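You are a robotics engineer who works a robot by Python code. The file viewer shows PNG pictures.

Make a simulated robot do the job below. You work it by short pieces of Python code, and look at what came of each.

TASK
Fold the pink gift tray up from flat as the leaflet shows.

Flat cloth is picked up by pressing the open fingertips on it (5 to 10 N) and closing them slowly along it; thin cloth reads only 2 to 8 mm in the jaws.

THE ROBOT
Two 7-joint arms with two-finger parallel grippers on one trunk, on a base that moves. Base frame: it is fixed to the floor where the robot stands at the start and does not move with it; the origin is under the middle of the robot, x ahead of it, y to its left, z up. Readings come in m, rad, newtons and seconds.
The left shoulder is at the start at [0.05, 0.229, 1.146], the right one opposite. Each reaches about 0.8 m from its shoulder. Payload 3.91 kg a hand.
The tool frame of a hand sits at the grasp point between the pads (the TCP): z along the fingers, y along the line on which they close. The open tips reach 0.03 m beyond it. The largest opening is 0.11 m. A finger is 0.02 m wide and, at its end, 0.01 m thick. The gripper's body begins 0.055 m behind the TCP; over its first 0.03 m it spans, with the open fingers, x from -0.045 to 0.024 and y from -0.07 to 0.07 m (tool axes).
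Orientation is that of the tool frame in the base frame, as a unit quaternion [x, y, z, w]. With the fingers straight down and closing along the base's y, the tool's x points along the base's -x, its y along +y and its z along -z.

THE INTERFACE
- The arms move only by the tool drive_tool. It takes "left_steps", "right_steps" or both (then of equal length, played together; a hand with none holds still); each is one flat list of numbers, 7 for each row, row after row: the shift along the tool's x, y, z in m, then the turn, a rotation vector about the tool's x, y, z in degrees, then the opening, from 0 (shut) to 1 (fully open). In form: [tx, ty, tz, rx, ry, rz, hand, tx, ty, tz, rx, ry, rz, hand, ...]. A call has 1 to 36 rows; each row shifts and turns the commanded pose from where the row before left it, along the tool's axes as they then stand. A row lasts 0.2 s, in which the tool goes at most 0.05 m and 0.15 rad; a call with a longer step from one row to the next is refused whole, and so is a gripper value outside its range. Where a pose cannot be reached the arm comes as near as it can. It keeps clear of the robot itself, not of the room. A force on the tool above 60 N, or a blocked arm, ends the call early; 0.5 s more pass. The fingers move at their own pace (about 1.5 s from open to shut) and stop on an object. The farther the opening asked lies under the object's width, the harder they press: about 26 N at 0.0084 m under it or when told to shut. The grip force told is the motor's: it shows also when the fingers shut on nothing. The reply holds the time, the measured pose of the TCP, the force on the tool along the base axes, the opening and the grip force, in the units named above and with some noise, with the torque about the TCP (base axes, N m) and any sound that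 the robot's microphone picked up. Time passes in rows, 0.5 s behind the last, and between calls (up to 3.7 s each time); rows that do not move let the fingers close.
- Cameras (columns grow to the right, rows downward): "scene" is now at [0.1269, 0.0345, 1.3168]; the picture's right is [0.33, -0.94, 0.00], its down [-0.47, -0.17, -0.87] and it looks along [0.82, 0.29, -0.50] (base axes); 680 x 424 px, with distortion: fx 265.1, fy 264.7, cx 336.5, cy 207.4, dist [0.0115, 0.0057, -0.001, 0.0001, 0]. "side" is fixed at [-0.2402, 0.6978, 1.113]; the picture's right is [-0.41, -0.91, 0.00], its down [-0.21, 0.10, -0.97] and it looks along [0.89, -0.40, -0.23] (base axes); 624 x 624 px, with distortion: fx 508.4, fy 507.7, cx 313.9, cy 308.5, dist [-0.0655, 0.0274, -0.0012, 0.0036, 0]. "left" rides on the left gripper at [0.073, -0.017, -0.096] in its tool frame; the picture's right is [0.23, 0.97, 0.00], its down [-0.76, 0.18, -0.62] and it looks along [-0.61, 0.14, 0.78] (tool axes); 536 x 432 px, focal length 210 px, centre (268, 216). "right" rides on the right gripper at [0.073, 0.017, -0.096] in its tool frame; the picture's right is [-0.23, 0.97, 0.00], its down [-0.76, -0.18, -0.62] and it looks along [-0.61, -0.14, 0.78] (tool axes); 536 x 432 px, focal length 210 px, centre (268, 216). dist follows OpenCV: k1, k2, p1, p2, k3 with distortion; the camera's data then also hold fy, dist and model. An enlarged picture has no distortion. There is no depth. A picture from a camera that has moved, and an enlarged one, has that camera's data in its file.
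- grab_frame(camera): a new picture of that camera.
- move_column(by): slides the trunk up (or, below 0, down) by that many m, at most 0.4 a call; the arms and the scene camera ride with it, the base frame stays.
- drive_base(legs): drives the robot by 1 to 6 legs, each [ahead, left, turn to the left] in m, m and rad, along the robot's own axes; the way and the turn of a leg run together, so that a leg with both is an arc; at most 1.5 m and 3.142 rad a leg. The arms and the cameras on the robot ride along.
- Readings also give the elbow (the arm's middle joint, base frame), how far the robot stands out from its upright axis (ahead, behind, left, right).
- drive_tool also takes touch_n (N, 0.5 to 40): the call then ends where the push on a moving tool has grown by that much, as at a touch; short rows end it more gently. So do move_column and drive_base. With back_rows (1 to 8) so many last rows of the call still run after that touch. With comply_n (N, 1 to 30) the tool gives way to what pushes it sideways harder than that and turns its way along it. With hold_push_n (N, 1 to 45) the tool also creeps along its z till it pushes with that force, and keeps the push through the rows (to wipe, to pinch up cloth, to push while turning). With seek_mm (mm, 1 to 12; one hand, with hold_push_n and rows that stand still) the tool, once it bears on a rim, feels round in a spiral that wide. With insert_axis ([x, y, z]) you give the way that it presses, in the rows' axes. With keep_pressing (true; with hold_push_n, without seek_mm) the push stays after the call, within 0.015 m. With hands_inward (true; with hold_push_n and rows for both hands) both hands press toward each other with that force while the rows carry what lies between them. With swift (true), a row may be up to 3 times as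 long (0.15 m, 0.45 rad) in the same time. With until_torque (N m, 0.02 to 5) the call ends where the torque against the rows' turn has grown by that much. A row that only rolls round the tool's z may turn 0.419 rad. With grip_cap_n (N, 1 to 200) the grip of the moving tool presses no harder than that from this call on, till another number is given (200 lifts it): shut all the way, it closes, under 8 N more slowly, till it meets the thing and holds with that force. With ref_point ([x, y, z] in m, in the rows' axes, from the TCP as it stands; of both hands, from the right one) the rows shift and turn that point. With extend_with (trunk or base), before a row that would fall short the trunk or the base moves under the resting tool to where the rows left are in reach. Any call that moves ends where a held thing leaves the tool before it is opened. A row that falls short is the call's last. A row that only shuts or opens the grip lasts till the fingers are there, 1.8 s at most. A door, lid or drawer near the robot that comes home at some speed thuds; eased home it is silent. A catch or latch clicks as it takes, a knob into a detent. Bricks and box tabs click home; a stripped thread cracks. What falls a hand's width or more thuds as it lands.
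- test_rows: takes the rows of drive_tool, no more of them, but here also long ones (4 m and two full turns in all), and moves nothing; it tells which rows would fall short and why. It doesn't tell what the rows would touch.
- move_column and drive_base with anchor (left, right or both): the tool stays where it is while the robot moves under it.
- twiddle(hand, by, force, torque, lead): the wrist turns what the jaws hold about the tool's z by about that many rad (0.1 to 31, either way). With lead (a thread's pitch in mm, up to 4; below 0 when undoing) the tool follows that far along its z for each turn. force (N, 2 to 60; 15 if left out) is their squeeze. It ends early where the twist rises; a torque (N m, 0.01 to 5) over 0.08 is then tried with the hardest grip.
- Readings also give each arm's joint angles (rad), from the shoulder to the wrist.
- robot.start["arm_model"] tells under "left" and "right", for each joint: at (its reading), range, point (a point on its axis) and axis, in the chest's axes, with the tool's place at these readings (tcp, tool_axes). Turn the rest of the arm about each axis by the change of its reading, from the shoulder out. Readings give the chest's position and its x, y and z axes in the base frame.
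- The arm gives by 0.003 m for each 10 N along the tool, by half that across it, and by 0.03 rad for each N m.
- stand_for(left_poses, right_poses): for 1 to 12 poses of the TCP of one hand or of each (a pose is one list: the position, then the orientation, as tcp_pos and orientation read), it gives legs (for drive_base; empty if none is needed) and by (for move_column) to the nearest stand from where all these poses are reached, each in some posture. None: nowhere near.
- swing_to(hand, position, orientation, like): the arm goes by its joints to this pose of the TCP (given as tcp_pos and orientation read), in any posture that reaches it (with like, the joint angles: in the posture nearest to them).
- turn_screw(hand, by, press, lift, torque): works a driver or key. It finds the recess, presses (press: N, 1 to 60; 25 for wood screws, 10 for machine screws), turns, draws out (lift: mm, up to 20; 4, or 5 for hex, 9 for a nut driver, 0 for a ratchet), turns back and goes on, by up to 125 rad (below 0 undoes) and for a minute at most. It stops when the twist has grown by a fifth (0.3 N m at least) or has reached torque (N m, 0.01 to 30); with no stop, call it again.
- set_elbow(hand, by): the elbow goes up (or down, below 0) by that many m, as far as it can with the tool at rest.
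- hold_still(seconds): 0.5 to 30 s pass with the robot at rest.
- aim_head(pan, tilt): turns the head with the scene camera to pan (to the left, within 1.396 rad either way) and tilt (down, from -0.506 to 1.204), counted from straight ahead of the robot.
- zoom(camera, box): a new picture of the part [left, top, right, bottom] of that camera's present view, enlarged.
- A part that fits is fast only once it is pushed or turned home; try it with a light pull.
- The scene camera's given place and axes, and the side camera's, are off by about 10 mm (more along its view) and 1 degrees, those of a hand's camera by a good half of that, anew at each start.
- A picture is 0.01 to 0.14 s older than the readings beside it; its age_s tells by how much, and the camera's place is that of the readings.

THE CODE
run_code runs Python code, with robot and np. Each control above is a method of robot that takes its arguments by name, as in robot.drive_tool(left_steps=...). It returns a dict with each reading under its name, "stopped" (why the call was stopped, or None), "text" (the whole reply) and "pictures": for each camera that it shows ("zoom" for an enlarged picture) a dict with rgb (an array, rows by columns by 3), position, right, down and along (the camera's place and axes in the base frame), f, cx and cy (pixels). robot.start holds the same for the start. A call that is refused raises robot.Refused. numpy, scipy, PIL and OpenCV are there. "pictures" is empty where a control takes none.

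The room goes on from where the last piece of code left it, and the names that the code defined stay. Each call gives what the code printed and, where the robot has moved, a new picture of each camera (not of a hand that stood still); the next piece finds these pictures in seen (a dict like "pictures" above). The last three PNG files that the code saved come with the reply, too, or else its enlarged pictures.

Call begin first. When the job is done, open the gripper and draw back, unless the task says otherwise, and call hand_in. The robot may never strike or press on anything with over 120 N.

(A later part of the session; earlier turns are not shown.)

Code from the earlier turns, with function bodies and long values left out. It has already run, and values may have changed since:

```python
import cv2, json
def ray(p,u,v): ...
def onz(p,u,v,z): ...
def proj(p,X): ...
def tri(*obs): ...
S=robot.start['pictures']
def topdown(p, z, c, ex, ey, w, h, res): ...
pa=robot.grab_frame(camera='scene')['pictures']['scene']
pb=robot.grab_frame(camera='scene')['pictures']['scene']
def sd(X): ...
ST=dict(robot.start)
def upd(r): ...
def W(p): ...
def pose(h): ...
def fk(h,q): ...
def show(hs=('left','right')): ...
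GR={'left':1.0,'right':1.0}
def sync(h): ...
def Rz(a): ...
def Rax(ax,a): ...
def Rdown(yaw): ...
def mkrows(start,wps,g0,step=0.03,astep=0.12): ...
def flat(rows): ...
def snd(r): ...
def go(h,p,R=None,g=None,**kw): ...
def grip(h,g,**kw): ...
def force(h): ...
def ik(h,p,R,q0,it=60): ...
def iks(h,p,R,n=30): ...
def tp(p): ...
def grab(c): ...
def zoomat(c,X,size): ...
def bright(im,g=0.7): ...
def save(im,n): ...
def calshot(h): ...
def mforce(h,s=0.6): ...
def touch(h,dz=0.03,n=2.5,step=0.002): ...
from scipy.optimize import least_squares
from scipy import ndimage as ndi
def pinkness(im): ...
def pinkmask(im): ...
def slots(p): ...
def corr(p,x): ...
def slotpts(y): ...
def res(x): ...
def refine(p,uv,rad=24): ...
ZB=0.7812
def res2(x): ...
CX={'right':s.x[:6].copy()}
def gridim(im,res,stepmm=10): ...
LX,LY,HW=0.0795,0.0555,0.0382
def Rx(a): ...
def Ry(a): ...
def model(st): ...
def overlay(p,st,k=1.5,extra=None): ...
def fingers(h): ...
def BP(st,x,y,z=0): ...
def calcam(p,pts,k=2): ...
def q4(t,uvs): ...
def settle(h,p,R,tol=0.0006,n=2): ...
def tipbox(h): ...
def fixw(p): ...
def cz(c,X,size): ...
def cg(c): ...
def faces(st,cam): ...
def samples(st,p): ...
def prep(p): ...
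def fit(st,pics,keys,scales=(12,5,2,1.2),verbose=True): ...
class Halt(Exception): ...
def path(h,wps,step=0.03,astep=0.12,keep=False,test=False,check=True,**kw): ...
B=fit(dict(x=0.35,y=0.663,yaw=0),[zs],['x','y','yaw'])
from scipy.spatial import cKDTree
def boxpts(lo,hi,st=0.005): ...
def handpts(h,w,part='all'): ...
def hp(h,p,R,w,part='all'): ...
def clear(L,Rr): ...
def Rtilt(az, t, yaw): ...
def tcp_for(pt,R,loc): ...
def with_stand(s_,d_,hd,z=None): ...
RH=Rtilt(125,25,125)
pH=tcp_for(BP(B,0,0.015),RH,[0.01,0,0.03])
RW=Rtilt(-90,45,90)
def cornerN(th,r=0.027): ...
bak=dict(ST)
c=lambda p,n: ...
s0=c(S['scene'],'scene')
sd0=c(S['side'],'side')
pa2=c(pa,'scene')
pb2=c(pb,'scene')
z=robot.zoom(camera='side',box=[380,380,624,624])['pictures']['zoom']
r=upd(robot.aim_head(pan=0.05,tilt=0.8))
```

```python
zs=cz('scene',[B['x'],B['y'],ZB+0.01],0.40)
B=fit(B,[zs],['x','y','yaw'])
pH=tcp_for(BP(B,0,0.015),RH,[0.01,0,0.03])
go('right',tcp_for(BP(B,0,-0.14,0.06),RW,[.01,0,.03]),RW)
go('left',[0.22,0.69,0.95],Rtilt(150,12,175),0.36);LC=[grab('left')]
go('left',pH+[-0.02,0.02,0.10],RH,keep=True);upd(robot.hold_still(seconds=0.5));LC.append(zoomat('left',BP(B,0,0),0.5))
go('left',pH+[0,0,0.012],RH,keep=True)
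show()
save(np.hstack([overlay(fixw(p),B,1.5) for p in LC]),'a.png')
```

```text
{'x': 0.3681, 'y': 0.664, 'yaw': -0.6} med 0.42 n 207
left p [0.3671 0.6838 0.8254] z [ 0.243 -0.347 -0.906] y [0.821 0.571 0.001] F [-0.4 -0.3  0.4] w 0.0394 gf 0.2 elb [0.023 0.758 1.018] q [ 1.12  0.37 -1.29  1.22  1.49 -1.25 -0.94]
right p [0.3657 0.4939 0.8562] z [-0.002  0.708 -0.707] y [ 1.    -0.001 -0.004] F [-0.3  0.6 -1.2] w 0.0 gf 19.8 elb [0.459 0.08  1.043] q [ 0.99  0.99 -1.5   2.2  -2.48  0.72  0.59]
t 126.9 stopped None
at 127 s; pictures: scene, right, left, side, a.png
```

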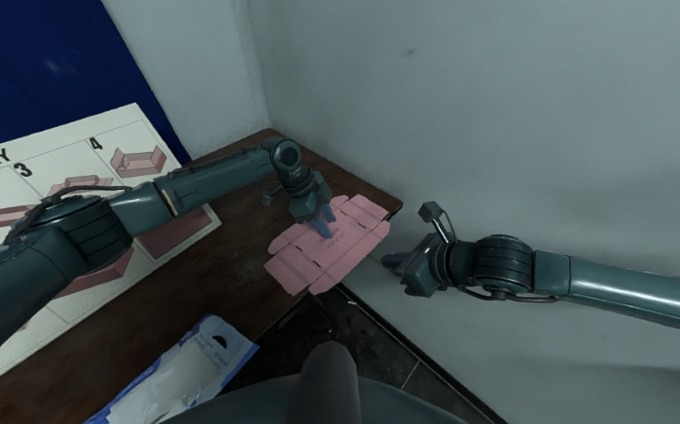

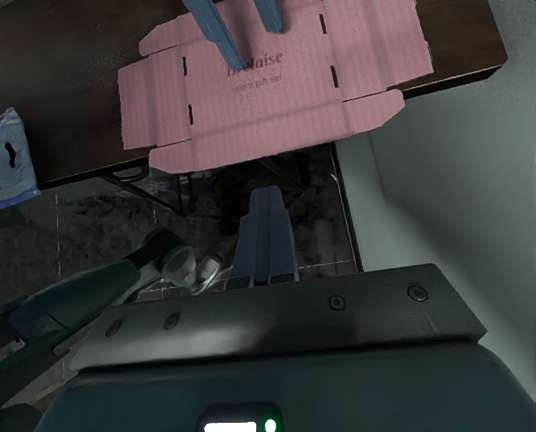

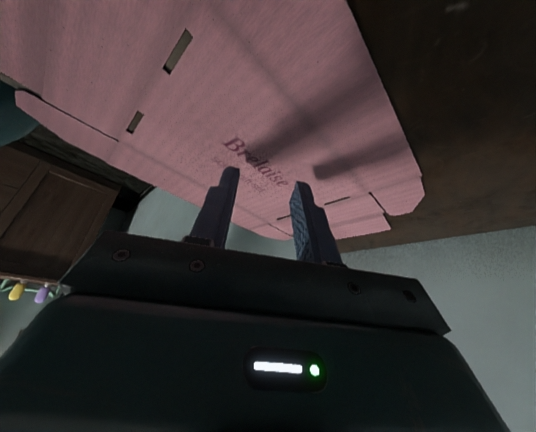

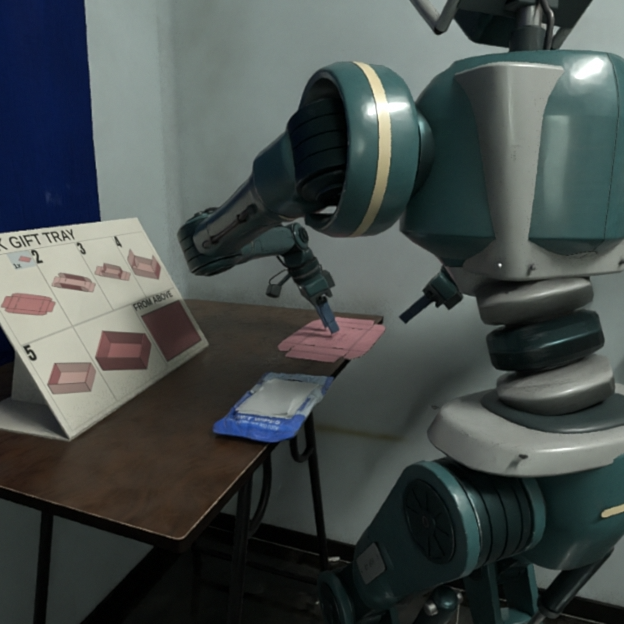

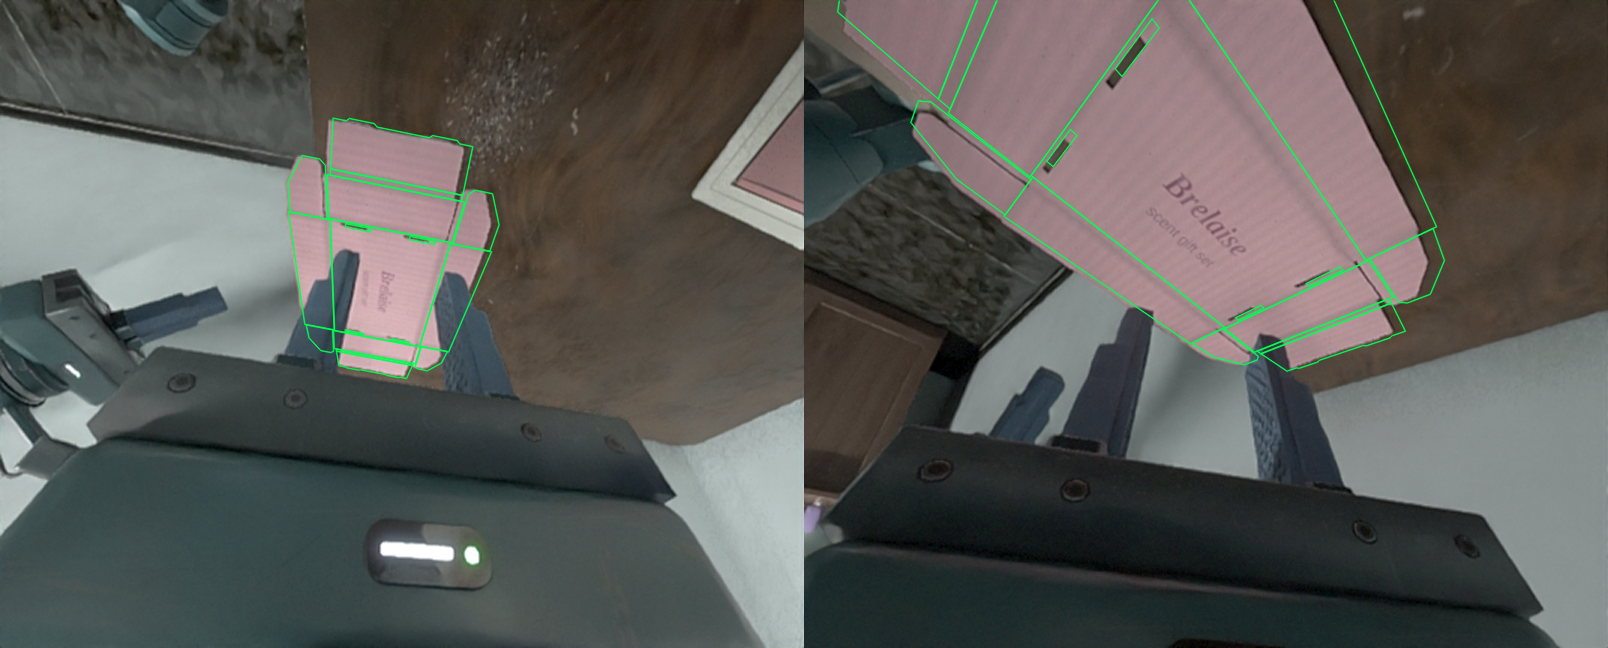

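```python
def fitcam(pics,st,x=np.zeros(6)):
    pre=[prep(p) for p in pics]
    for fs in(10,4,2):
        sel=[]
        for p0,(m,occ,sdf) in zip(pics,pre):
            p=fixw(corr(p0,x));X,isl,F=samples(st,p);hh,ww=m.shape;r=np.zeros((hh,ww),np.uint8)
            for n,P in F.items():
                if not n.startswith('slot'): cv2.fillPoly(r,[(proj(p,P)*16).round().astype(np.int32)],1,8,4)
            d=ndi.distance_transform_edt(ndi.binary_closing(r,iterations=3));uv=proj(p,X)
            ok=(uv[:,0]>6)&(uv[:,0]<ww-7)&(uv[:,1]>6)&(uv[:,1]<hh-7);iu=np.clip(uv.round().astype(int),0,[ww-1,hh-1])
            ok&=~occ[iu[:,1],iu[:,0]]&(((d[iu[:,1],iu[:,0]]<1.8)&~isl)|(isl&(fs<5)));sel.append(X[ok])
        def f(y):
            o=[]
            for p0,(m,occ,sdf),X in zip(pics,pre,sel):
                uv=proj(fixw(corr(p0,y)),X);o.append(ndi.map_coordinates(sdf,[uv[:,1],uv[:,0]],order=1,mode='nearest'))
            return np.r_[np.concatenate(o),y[:3]/0.005,y[3:]/0.01]
        s=least_squares(f,x,jac=lambda y:np.stack([(f(y+1e-4*e)-f(y))/1e-4 for e in np.eye(6)],1),loss='cauchy',f_scale=fs,x_scale=0.005);x=s.x
    print(x,np.median(np.abs(s.fun)));return x
LC.append(grab('left'));CX['left']=fitcam(LC,B)
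def press(h,n=14):
    p,R=pose(h);ax=R.T@np.array([0,0,-1.])
    r=upd(robot.drive_tool(**{h+'_steps':flat([[0,0,0,0,0,0,GR[h]]]*6)},hold_push_n=n,insert_axis=[float(v) for v in ax],keep_pressing=True));sync(h);print('press',pose(h)[0],force(h).round(1),r['stopped']);return r
touch('left',0.02,2.5,0.0015);press('left',14)
def CW(P): return tcp_for(P,RW,[.01,0,.03])
path('right',[(CW(BP(B,0,-0.125,-0.005)),RW),(CW(BP(B,0,-0.105,-0.026)),RW),(CW(BP(B,0,-0.083,-0.022)),RW)],step=0.02)
show()
def look(st=None,cams=('scene','side'),X=None,size=(0.36,0.25),k=1.4,hs=()):
    X=BP(B,0,0,0.015) if X is None else X;out=[]
    for c,sz,n in zip(cams,size,'abc'):
        p=cz(c,X,sz);out.append(p)
        save(overlay(p,st,k,sum([fingers(h) for h in hs],[]) if hs else None),n+'.png')
    return out
pics=look(B,hs=('left','right'))
```

```text
[ 0.0066  0.0006 -0.0064  0.001  -0.0069  0.0017] 0.5538726607915273
STOP stopped in row 10 (left hand): the force on the tool changed by as much as was asked; the commanded pose now l
touch [0.3673 0.683  0.8136] F [-0.05 -0.06  0.47]
press [0.3673 0.6832 0.8132] [-3.8 -0.5 13.9] None
left p [0.3673 0.6832 0.8132] z [ 0.247 -0.354 -0.902] y [0.823 0.569 0.003] F [-1.6 -1.2 13. ] w 0.0394 gf 0.3 elb [0.021 0.755 1.017] q [ 1.11  0.36 -1.31  1.19  1.5  -1.22 -0.97]
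right p [0.3672 0.5536 0.7729] z [-0.     0.707 -0.708] y [ 1.    -0.002 -0.003] F [ 0.6 -0.2 -0.7] w 0.0 gf 20.3 elb [0.446 0.14  0.99 ] q [ 0.87  0.73 -1.52  1.85 -2.6   0.61  0.58]
t 134.1 stopped None
at 134 s; pictures: scene, right, left, side, a.png, b.png
```

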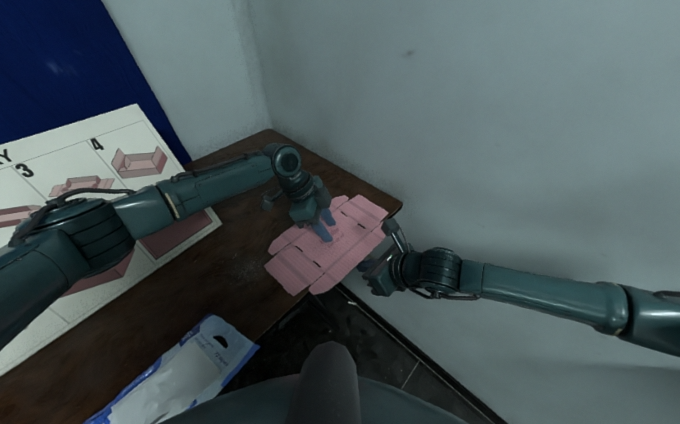

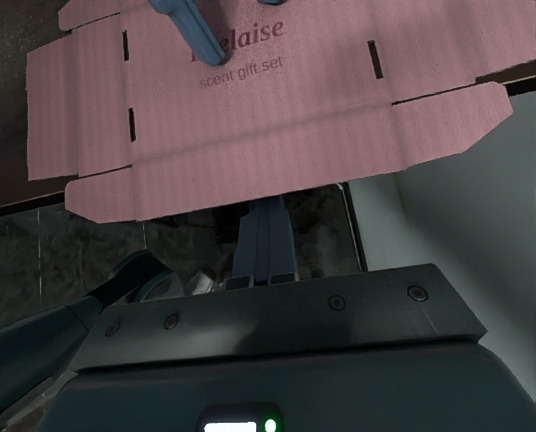

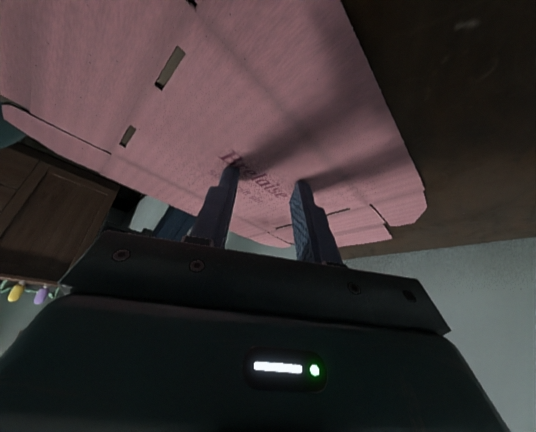

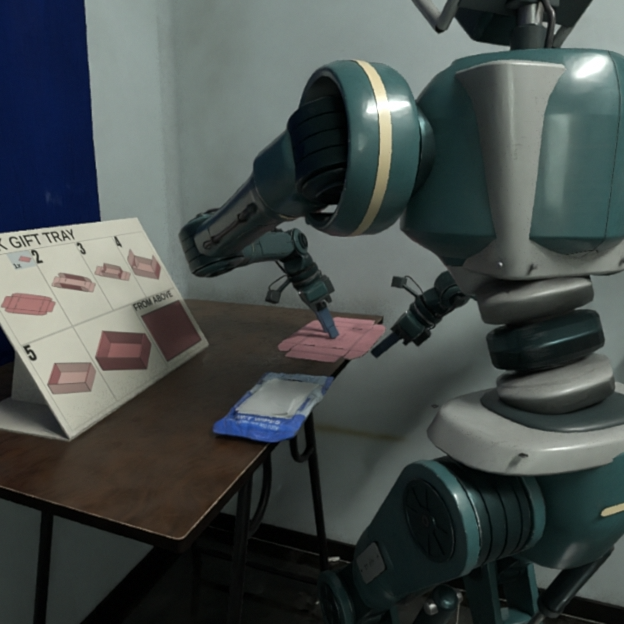

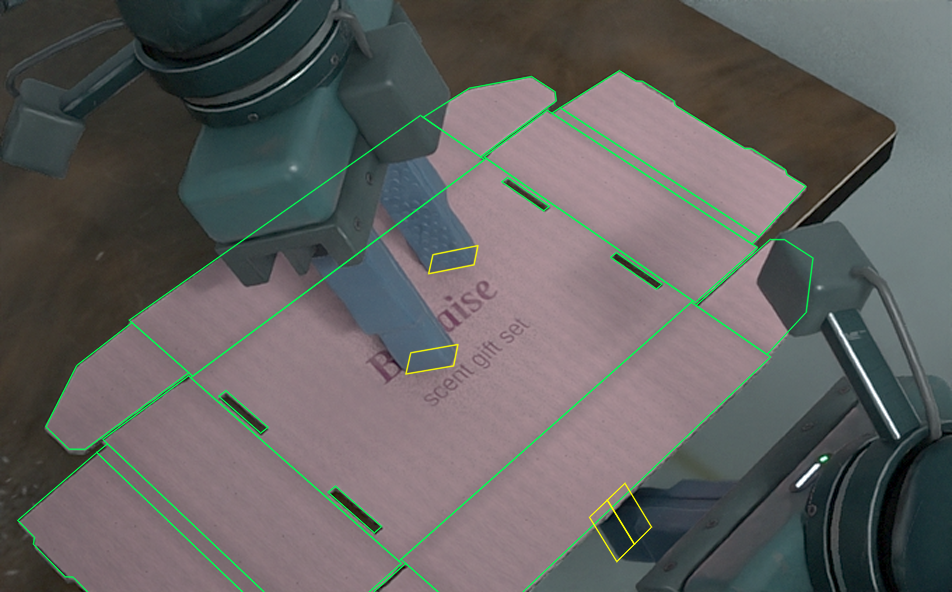

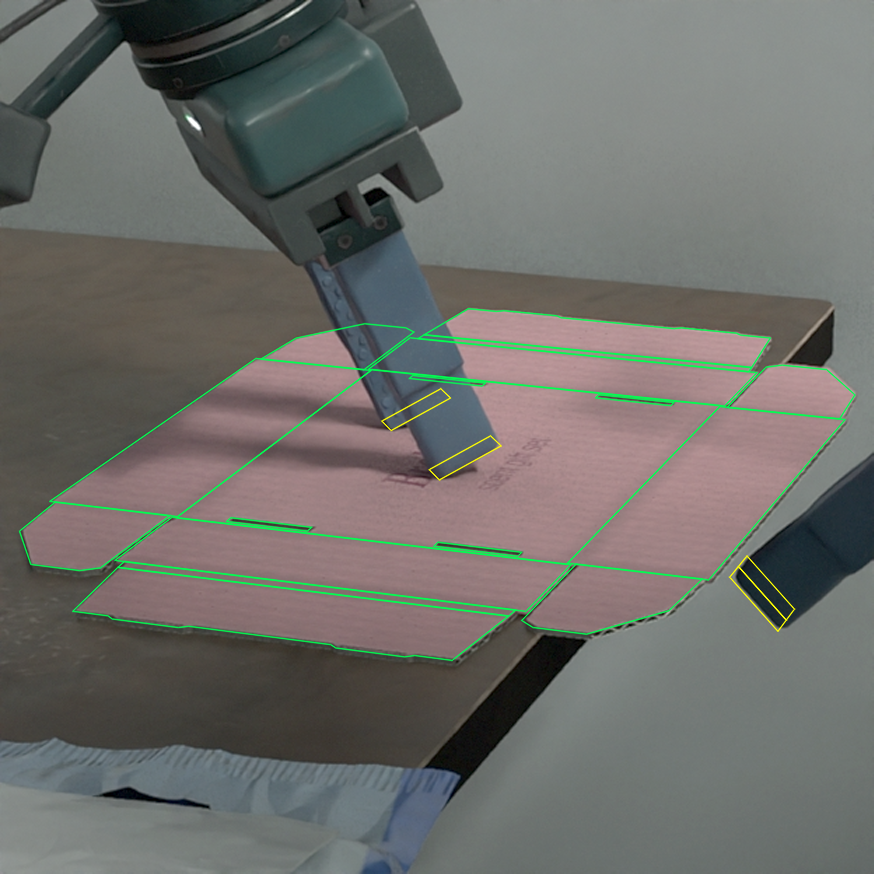

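```python
print('0',mforce('right').round(2))
path('right',[(CW(BP(B,0,-0.082,0.0)),RW)],step=0.004,keep=True);print('18',mforce('right').round(2))
path('right',[(CW(cornerN(45)),RW)],step=0.004,keep=True);print('45',mforce('right').round(2))
path('right',[(CW(cornerN(t)),RW) for t in(55,65,70)],step=0.004,keep=True);print('70',mforce('right').round(2))
path('right',[(CW(cornerN(t)),RW) for t in(80,90)],step=0.004,keep=True);print('90',mforce('right').round(2))
show()
B['wN']=90
pics=look(B,hs=('right',))
B=fit(B,pics,['x','y','yaw','wN'])
```

```text
0 [-0.19  0.14 -0.38]
18 [-0.86 -1.37 -2.32]
45 [ 0.87 -0.62 -3.16]
70 [-0.38 -3.17 -1.34]
90 [-0.12 -3.15 -0.2 ]
left p [0.3666 0.6842 0.8137] z [ 0.249 -0.349 -0.903] y [0.82  0.573 0.004] F [-1.5 -0.3 12.9] w 0.0394 gf 0.3 elb [0.022 0.755 1.018] q [ 1.11  0.36 -1.31  1.18  1.5  -1.22 -0.97]
right p [0.3677 0.5769 0.8211] z [-0.001  0.707 -0.707] y [ 1.    -0.001 -0.003] F [ 0.2 -3.8 -0.8] w 0.0 gf 19.7 elb [0.455 0.155 1.009] q [ 0.99  0.7  -1.5   1.9  -2.48  0.71  0.56]
t 142.6 stopped None
{'x': 0.3688, 'y': 0.6642, 'yaw': -0.3, 'wN': 84.3} med 0.45 n 563
at 143 s; pictures: scene, right, side, a.png, b.png
```

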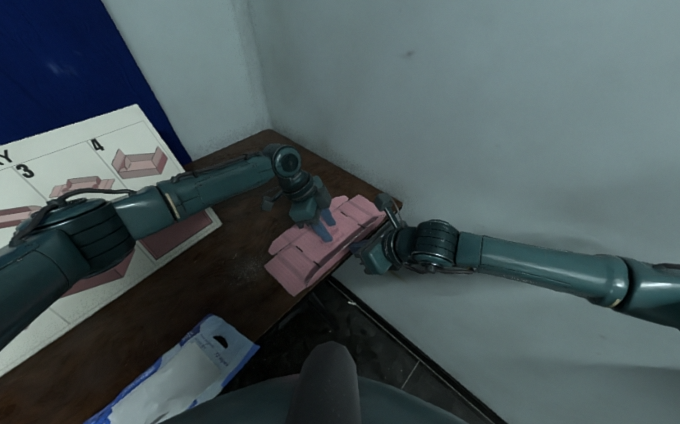

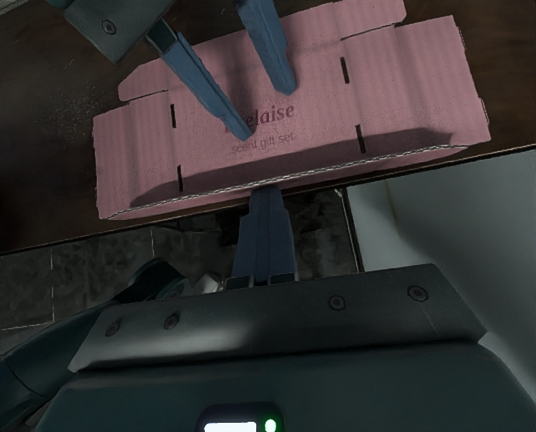

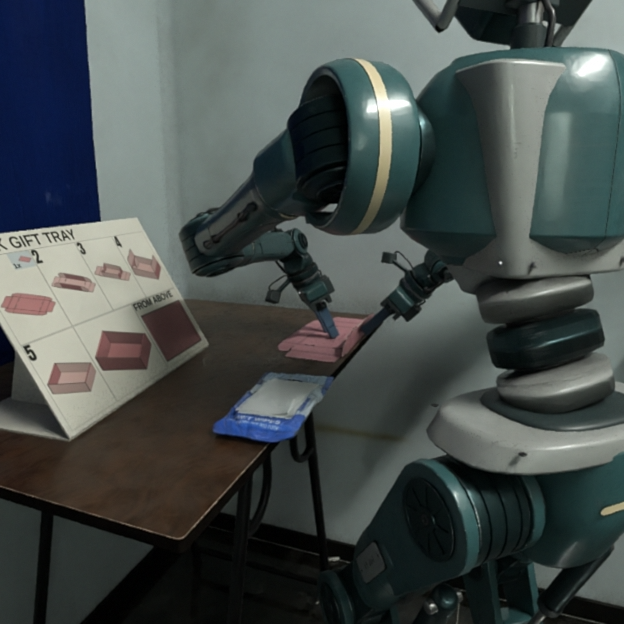

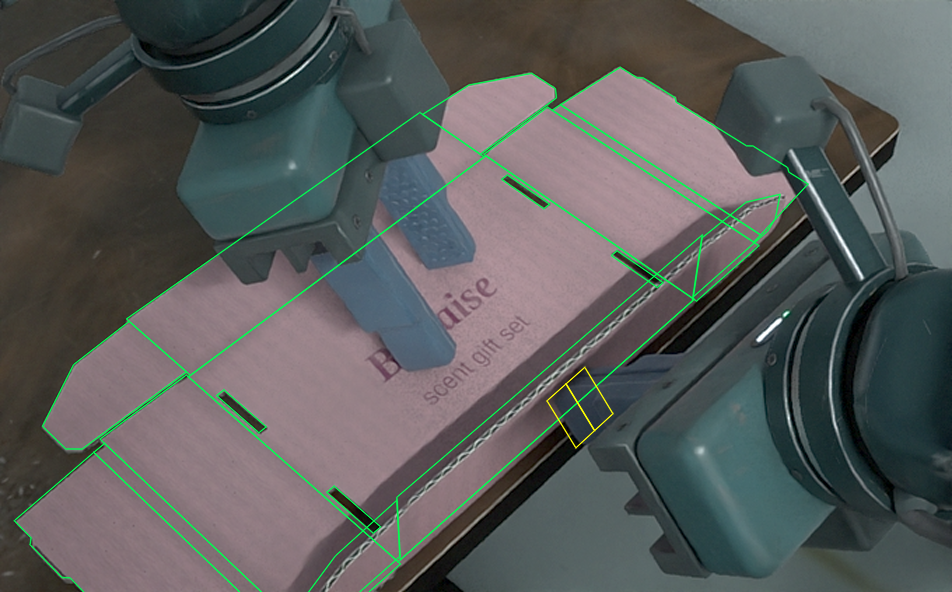

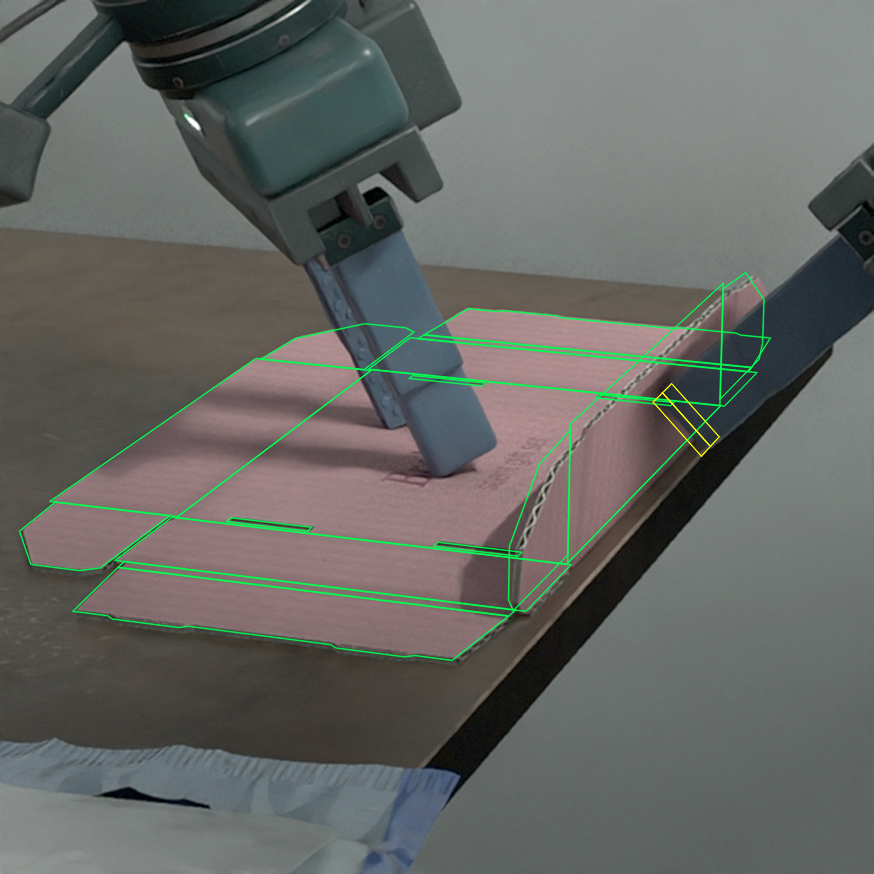

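```python
path('right',[(CW(BP(B,0,-0.105,0.025)),RW)],step=0.006,keep=True)
upd(robot.hold_still(seconds=1.0))
pics=look(None)
B=fit(dict(B,wN=60),pics,['wN'])
upd(robot.hold_still(seconds=5.0))
pics=look(B)
B=fit(B,pics,['wN'])
```

```text
{'x': 0.3688, 'y': 0.6642, 'yaw': -0.3, 'wN': 54.1} med 0.53 n 635
{'x': 0.3688, 'y': 0.6642, 'yaw': -0.3, 'wN': 54.1} med 0.51 n 637
at 151 s; pictures: scene, right, side, a.png, b.png
```

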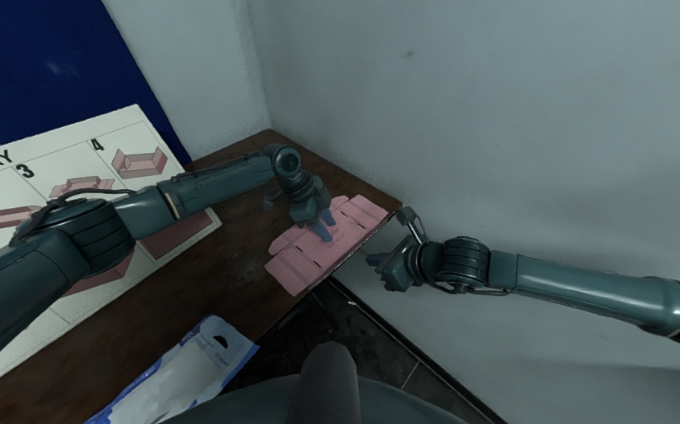

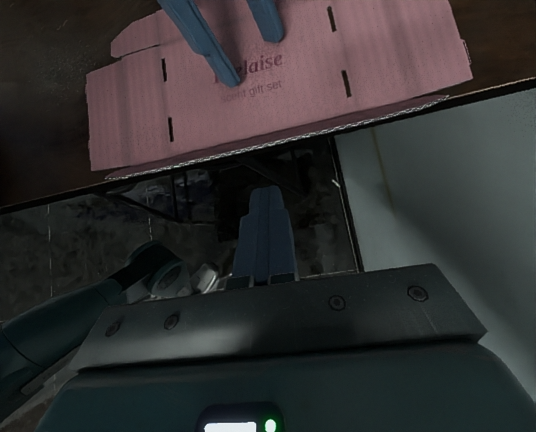

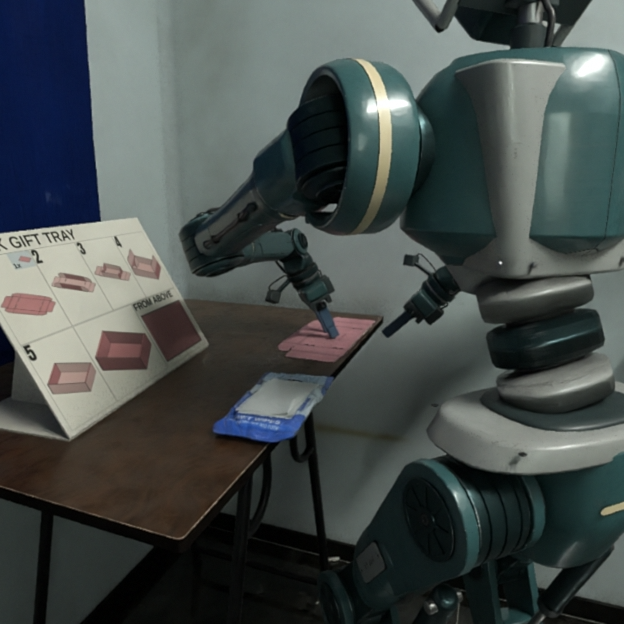

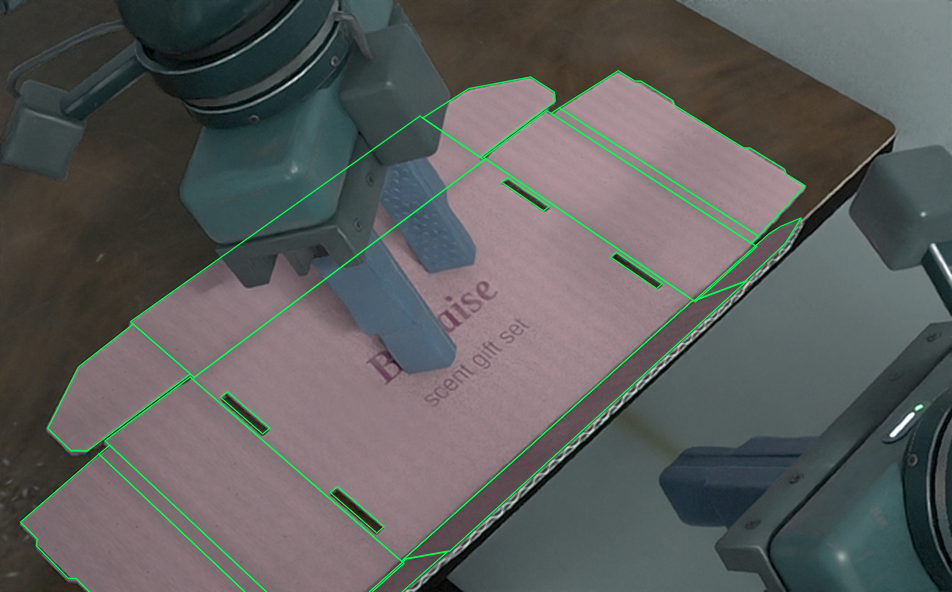

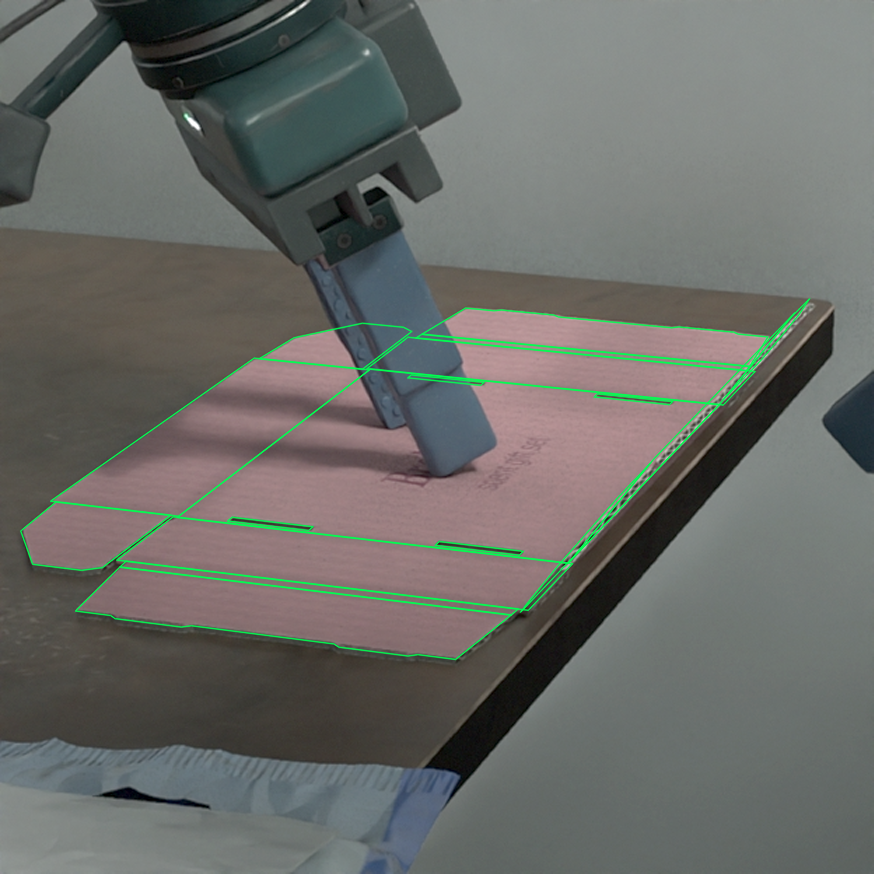

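```python
path('right',[(CW(cornerN(t)),RW) for t in(55,70,85,100)],step=0.006,keep=True);print('100',mforce('right').round(2))
path('right',[(CW(cornerN(t)),RW) for t in(106,112)],step=0.003,keep=True);f=mforce('right');print('112',f.round(2))
if np.linalg.norm(f)<6:
    path('right',[(CW(cornerN(t)),RW) for t in(117,122)],step=0.003,keep=True);print('122',mforce('right').round(2))
pics=look(None);b=fit(dict(B,wN=115),pics,['x','y','yaw','wN']);save(overlay(pics[1],b,1.4),'c.png')
path('right',[(CW(cornerN(t)),RW) for t in(105,90,70)]+[(CW(BP(B,0,-0.09,0.03)),RW)],step=0.006,keep=True)
pics=look(None);B=fit(dict(b,wN=85),pics,['x','y','yaw','wN'])
save(overlay(pics[0],B,1.4),'a.png');save(overlay(pics[1],B,1.4),'b.png')
```

```text
100 [ 0.73 -2.83 -0.07]
112 [ 0.58 -3.52 -0.85]
122 [ 0.39 -3.56 -0.18]
{'x': 0.3688, 'y': 0.664, 'yaw': -0.4, 'wN': 115.7} med 0.55 n 464
{'x': 0.369, 'y': 0.6643, 'yaw': -0.4, 'wN': 79.3} med 0.4 n 646
at 159 s; pictures: scene, right, side, c.png, a.png, b.png
```

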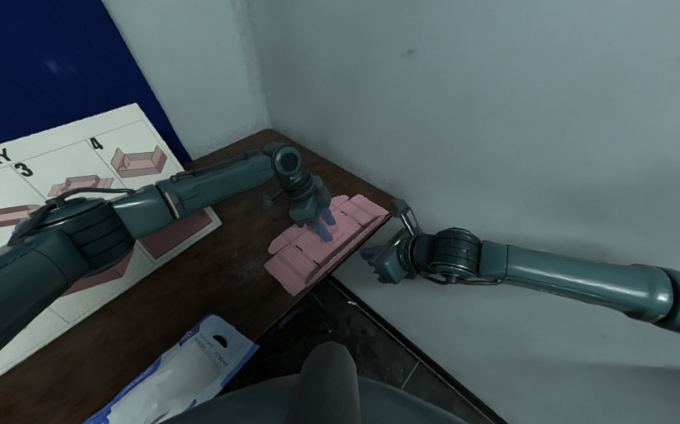

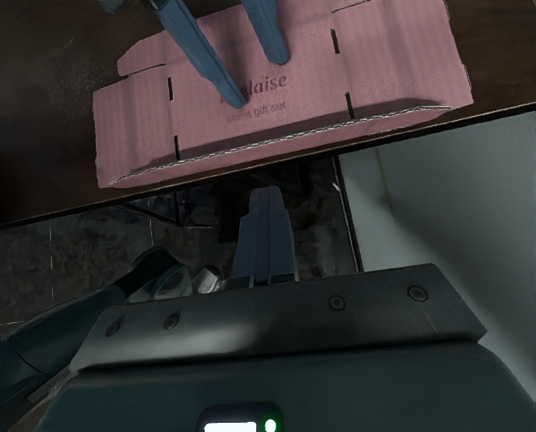

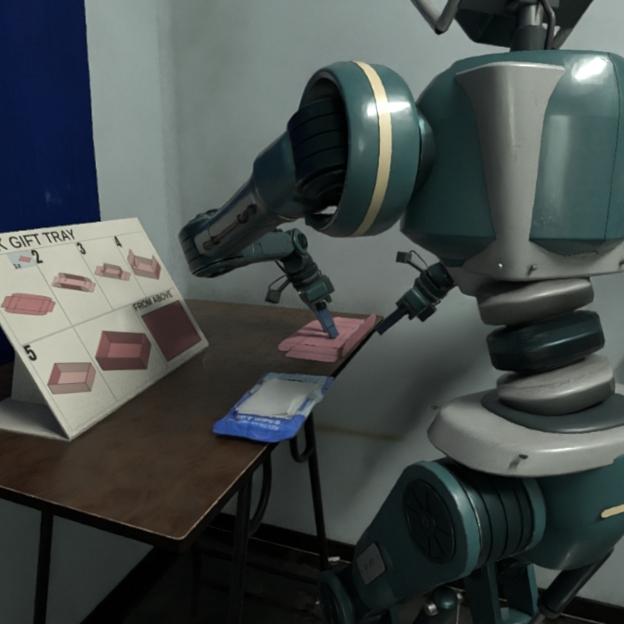

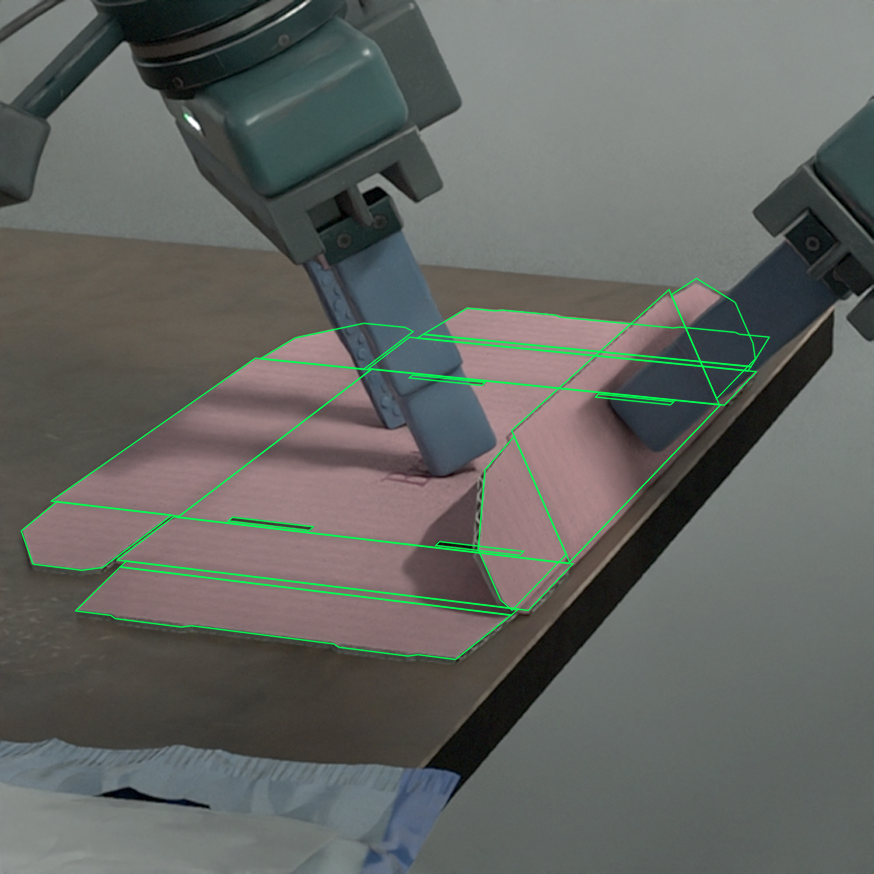

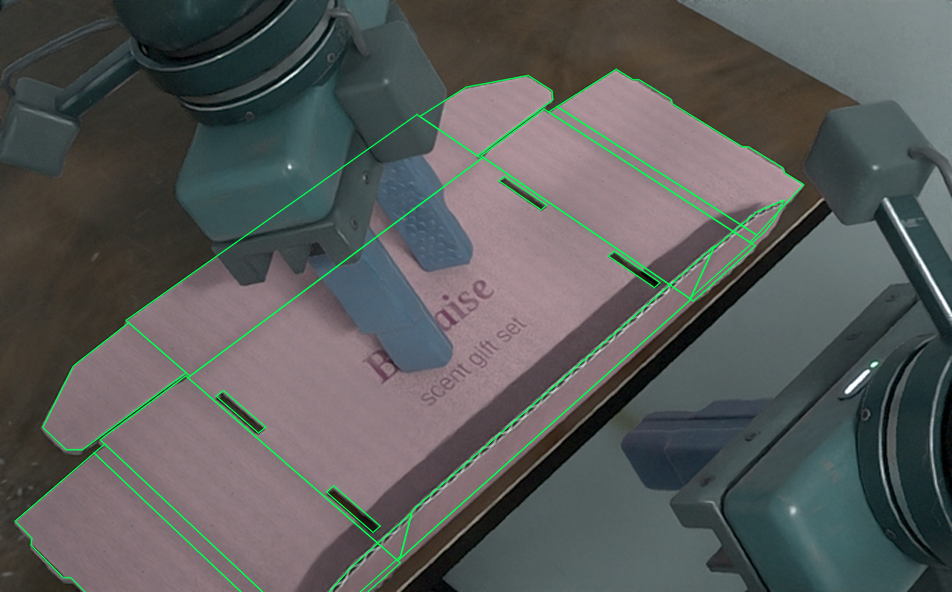

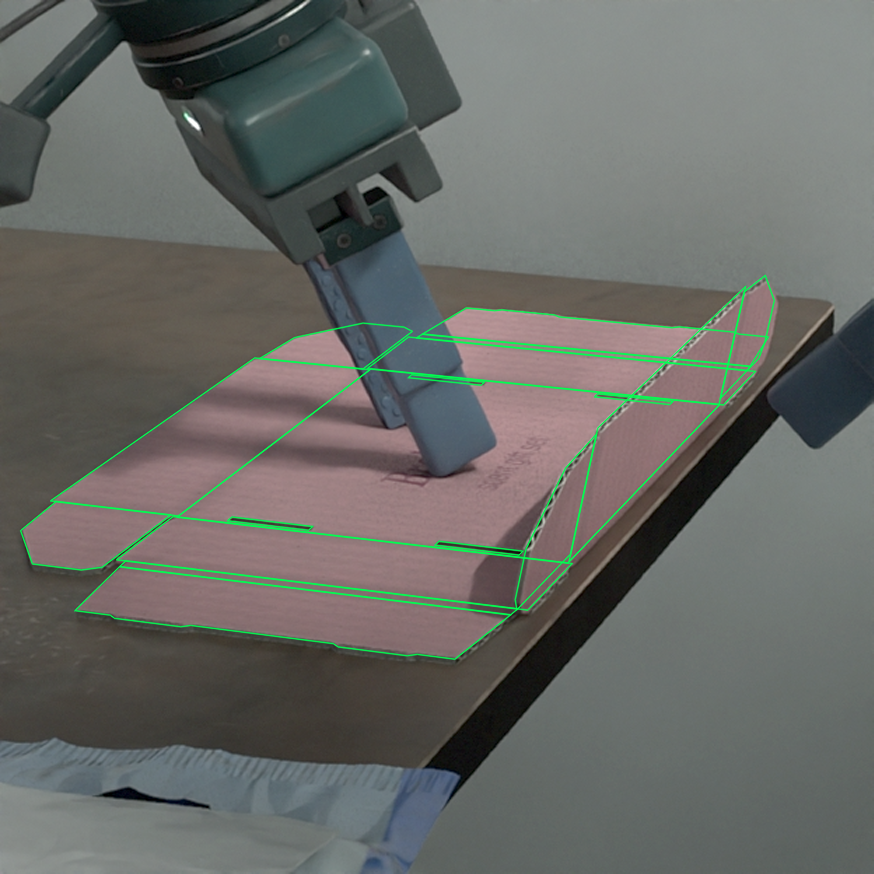

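```python
RW2=Rtilt(-90,38,90)
def CW2(P): return tcp_for(P,RW2,[.01,0,.03])
print(clear((*pose('left'),0.04),(CW2(cornerN(137)),RW2,0)))
path('right',[(CW2(cornerN(t)),RW2) for t in(75,90,105,118)],step=0.006,keep=True)
path('right',[(CW2(cornerN(t)),RW2) for t in(124,129,134)],step=0.003,keep=True);print('134',mforce('right').round(2))
pics=look(None);b=fit(dict(B,wN=128),pics,['x','y','yaw','wN']);save(overlay(pics[1],b,1.4),'c.png')
path('right',[(CW2(cornerN(t)),RW2) for t in(120,105,90,75)]+[(CW2(BP(B,0,-0.085,0.03)),RW2)],step=0.006,keep=True)
pics=look(None);B=fit(dict(b,wN=88),pics,['x','y','yaw','wN'])
save(overlay(pics[0],B,1.4),'a.png');save(overlay(pics[1],B,1.4),'b.png')
```

```text
(np.float64(0.025), array([0.359, 0.627, 0.801]), np.float64(0.439))
134 [-0.47 -3.9   0.47]
{'x': 0.3689, 'y': 0.664, 'yaw': -0.5, 'wN': 112.2} med 0.59 n 479
{'x': 0.369, 'y': 0.6644, 'yaw': -0.3, 'wN': 89.6} med 0.48 n 618
at 166 s; pictures: scene, right, side, c.png, a.png, b.png
```

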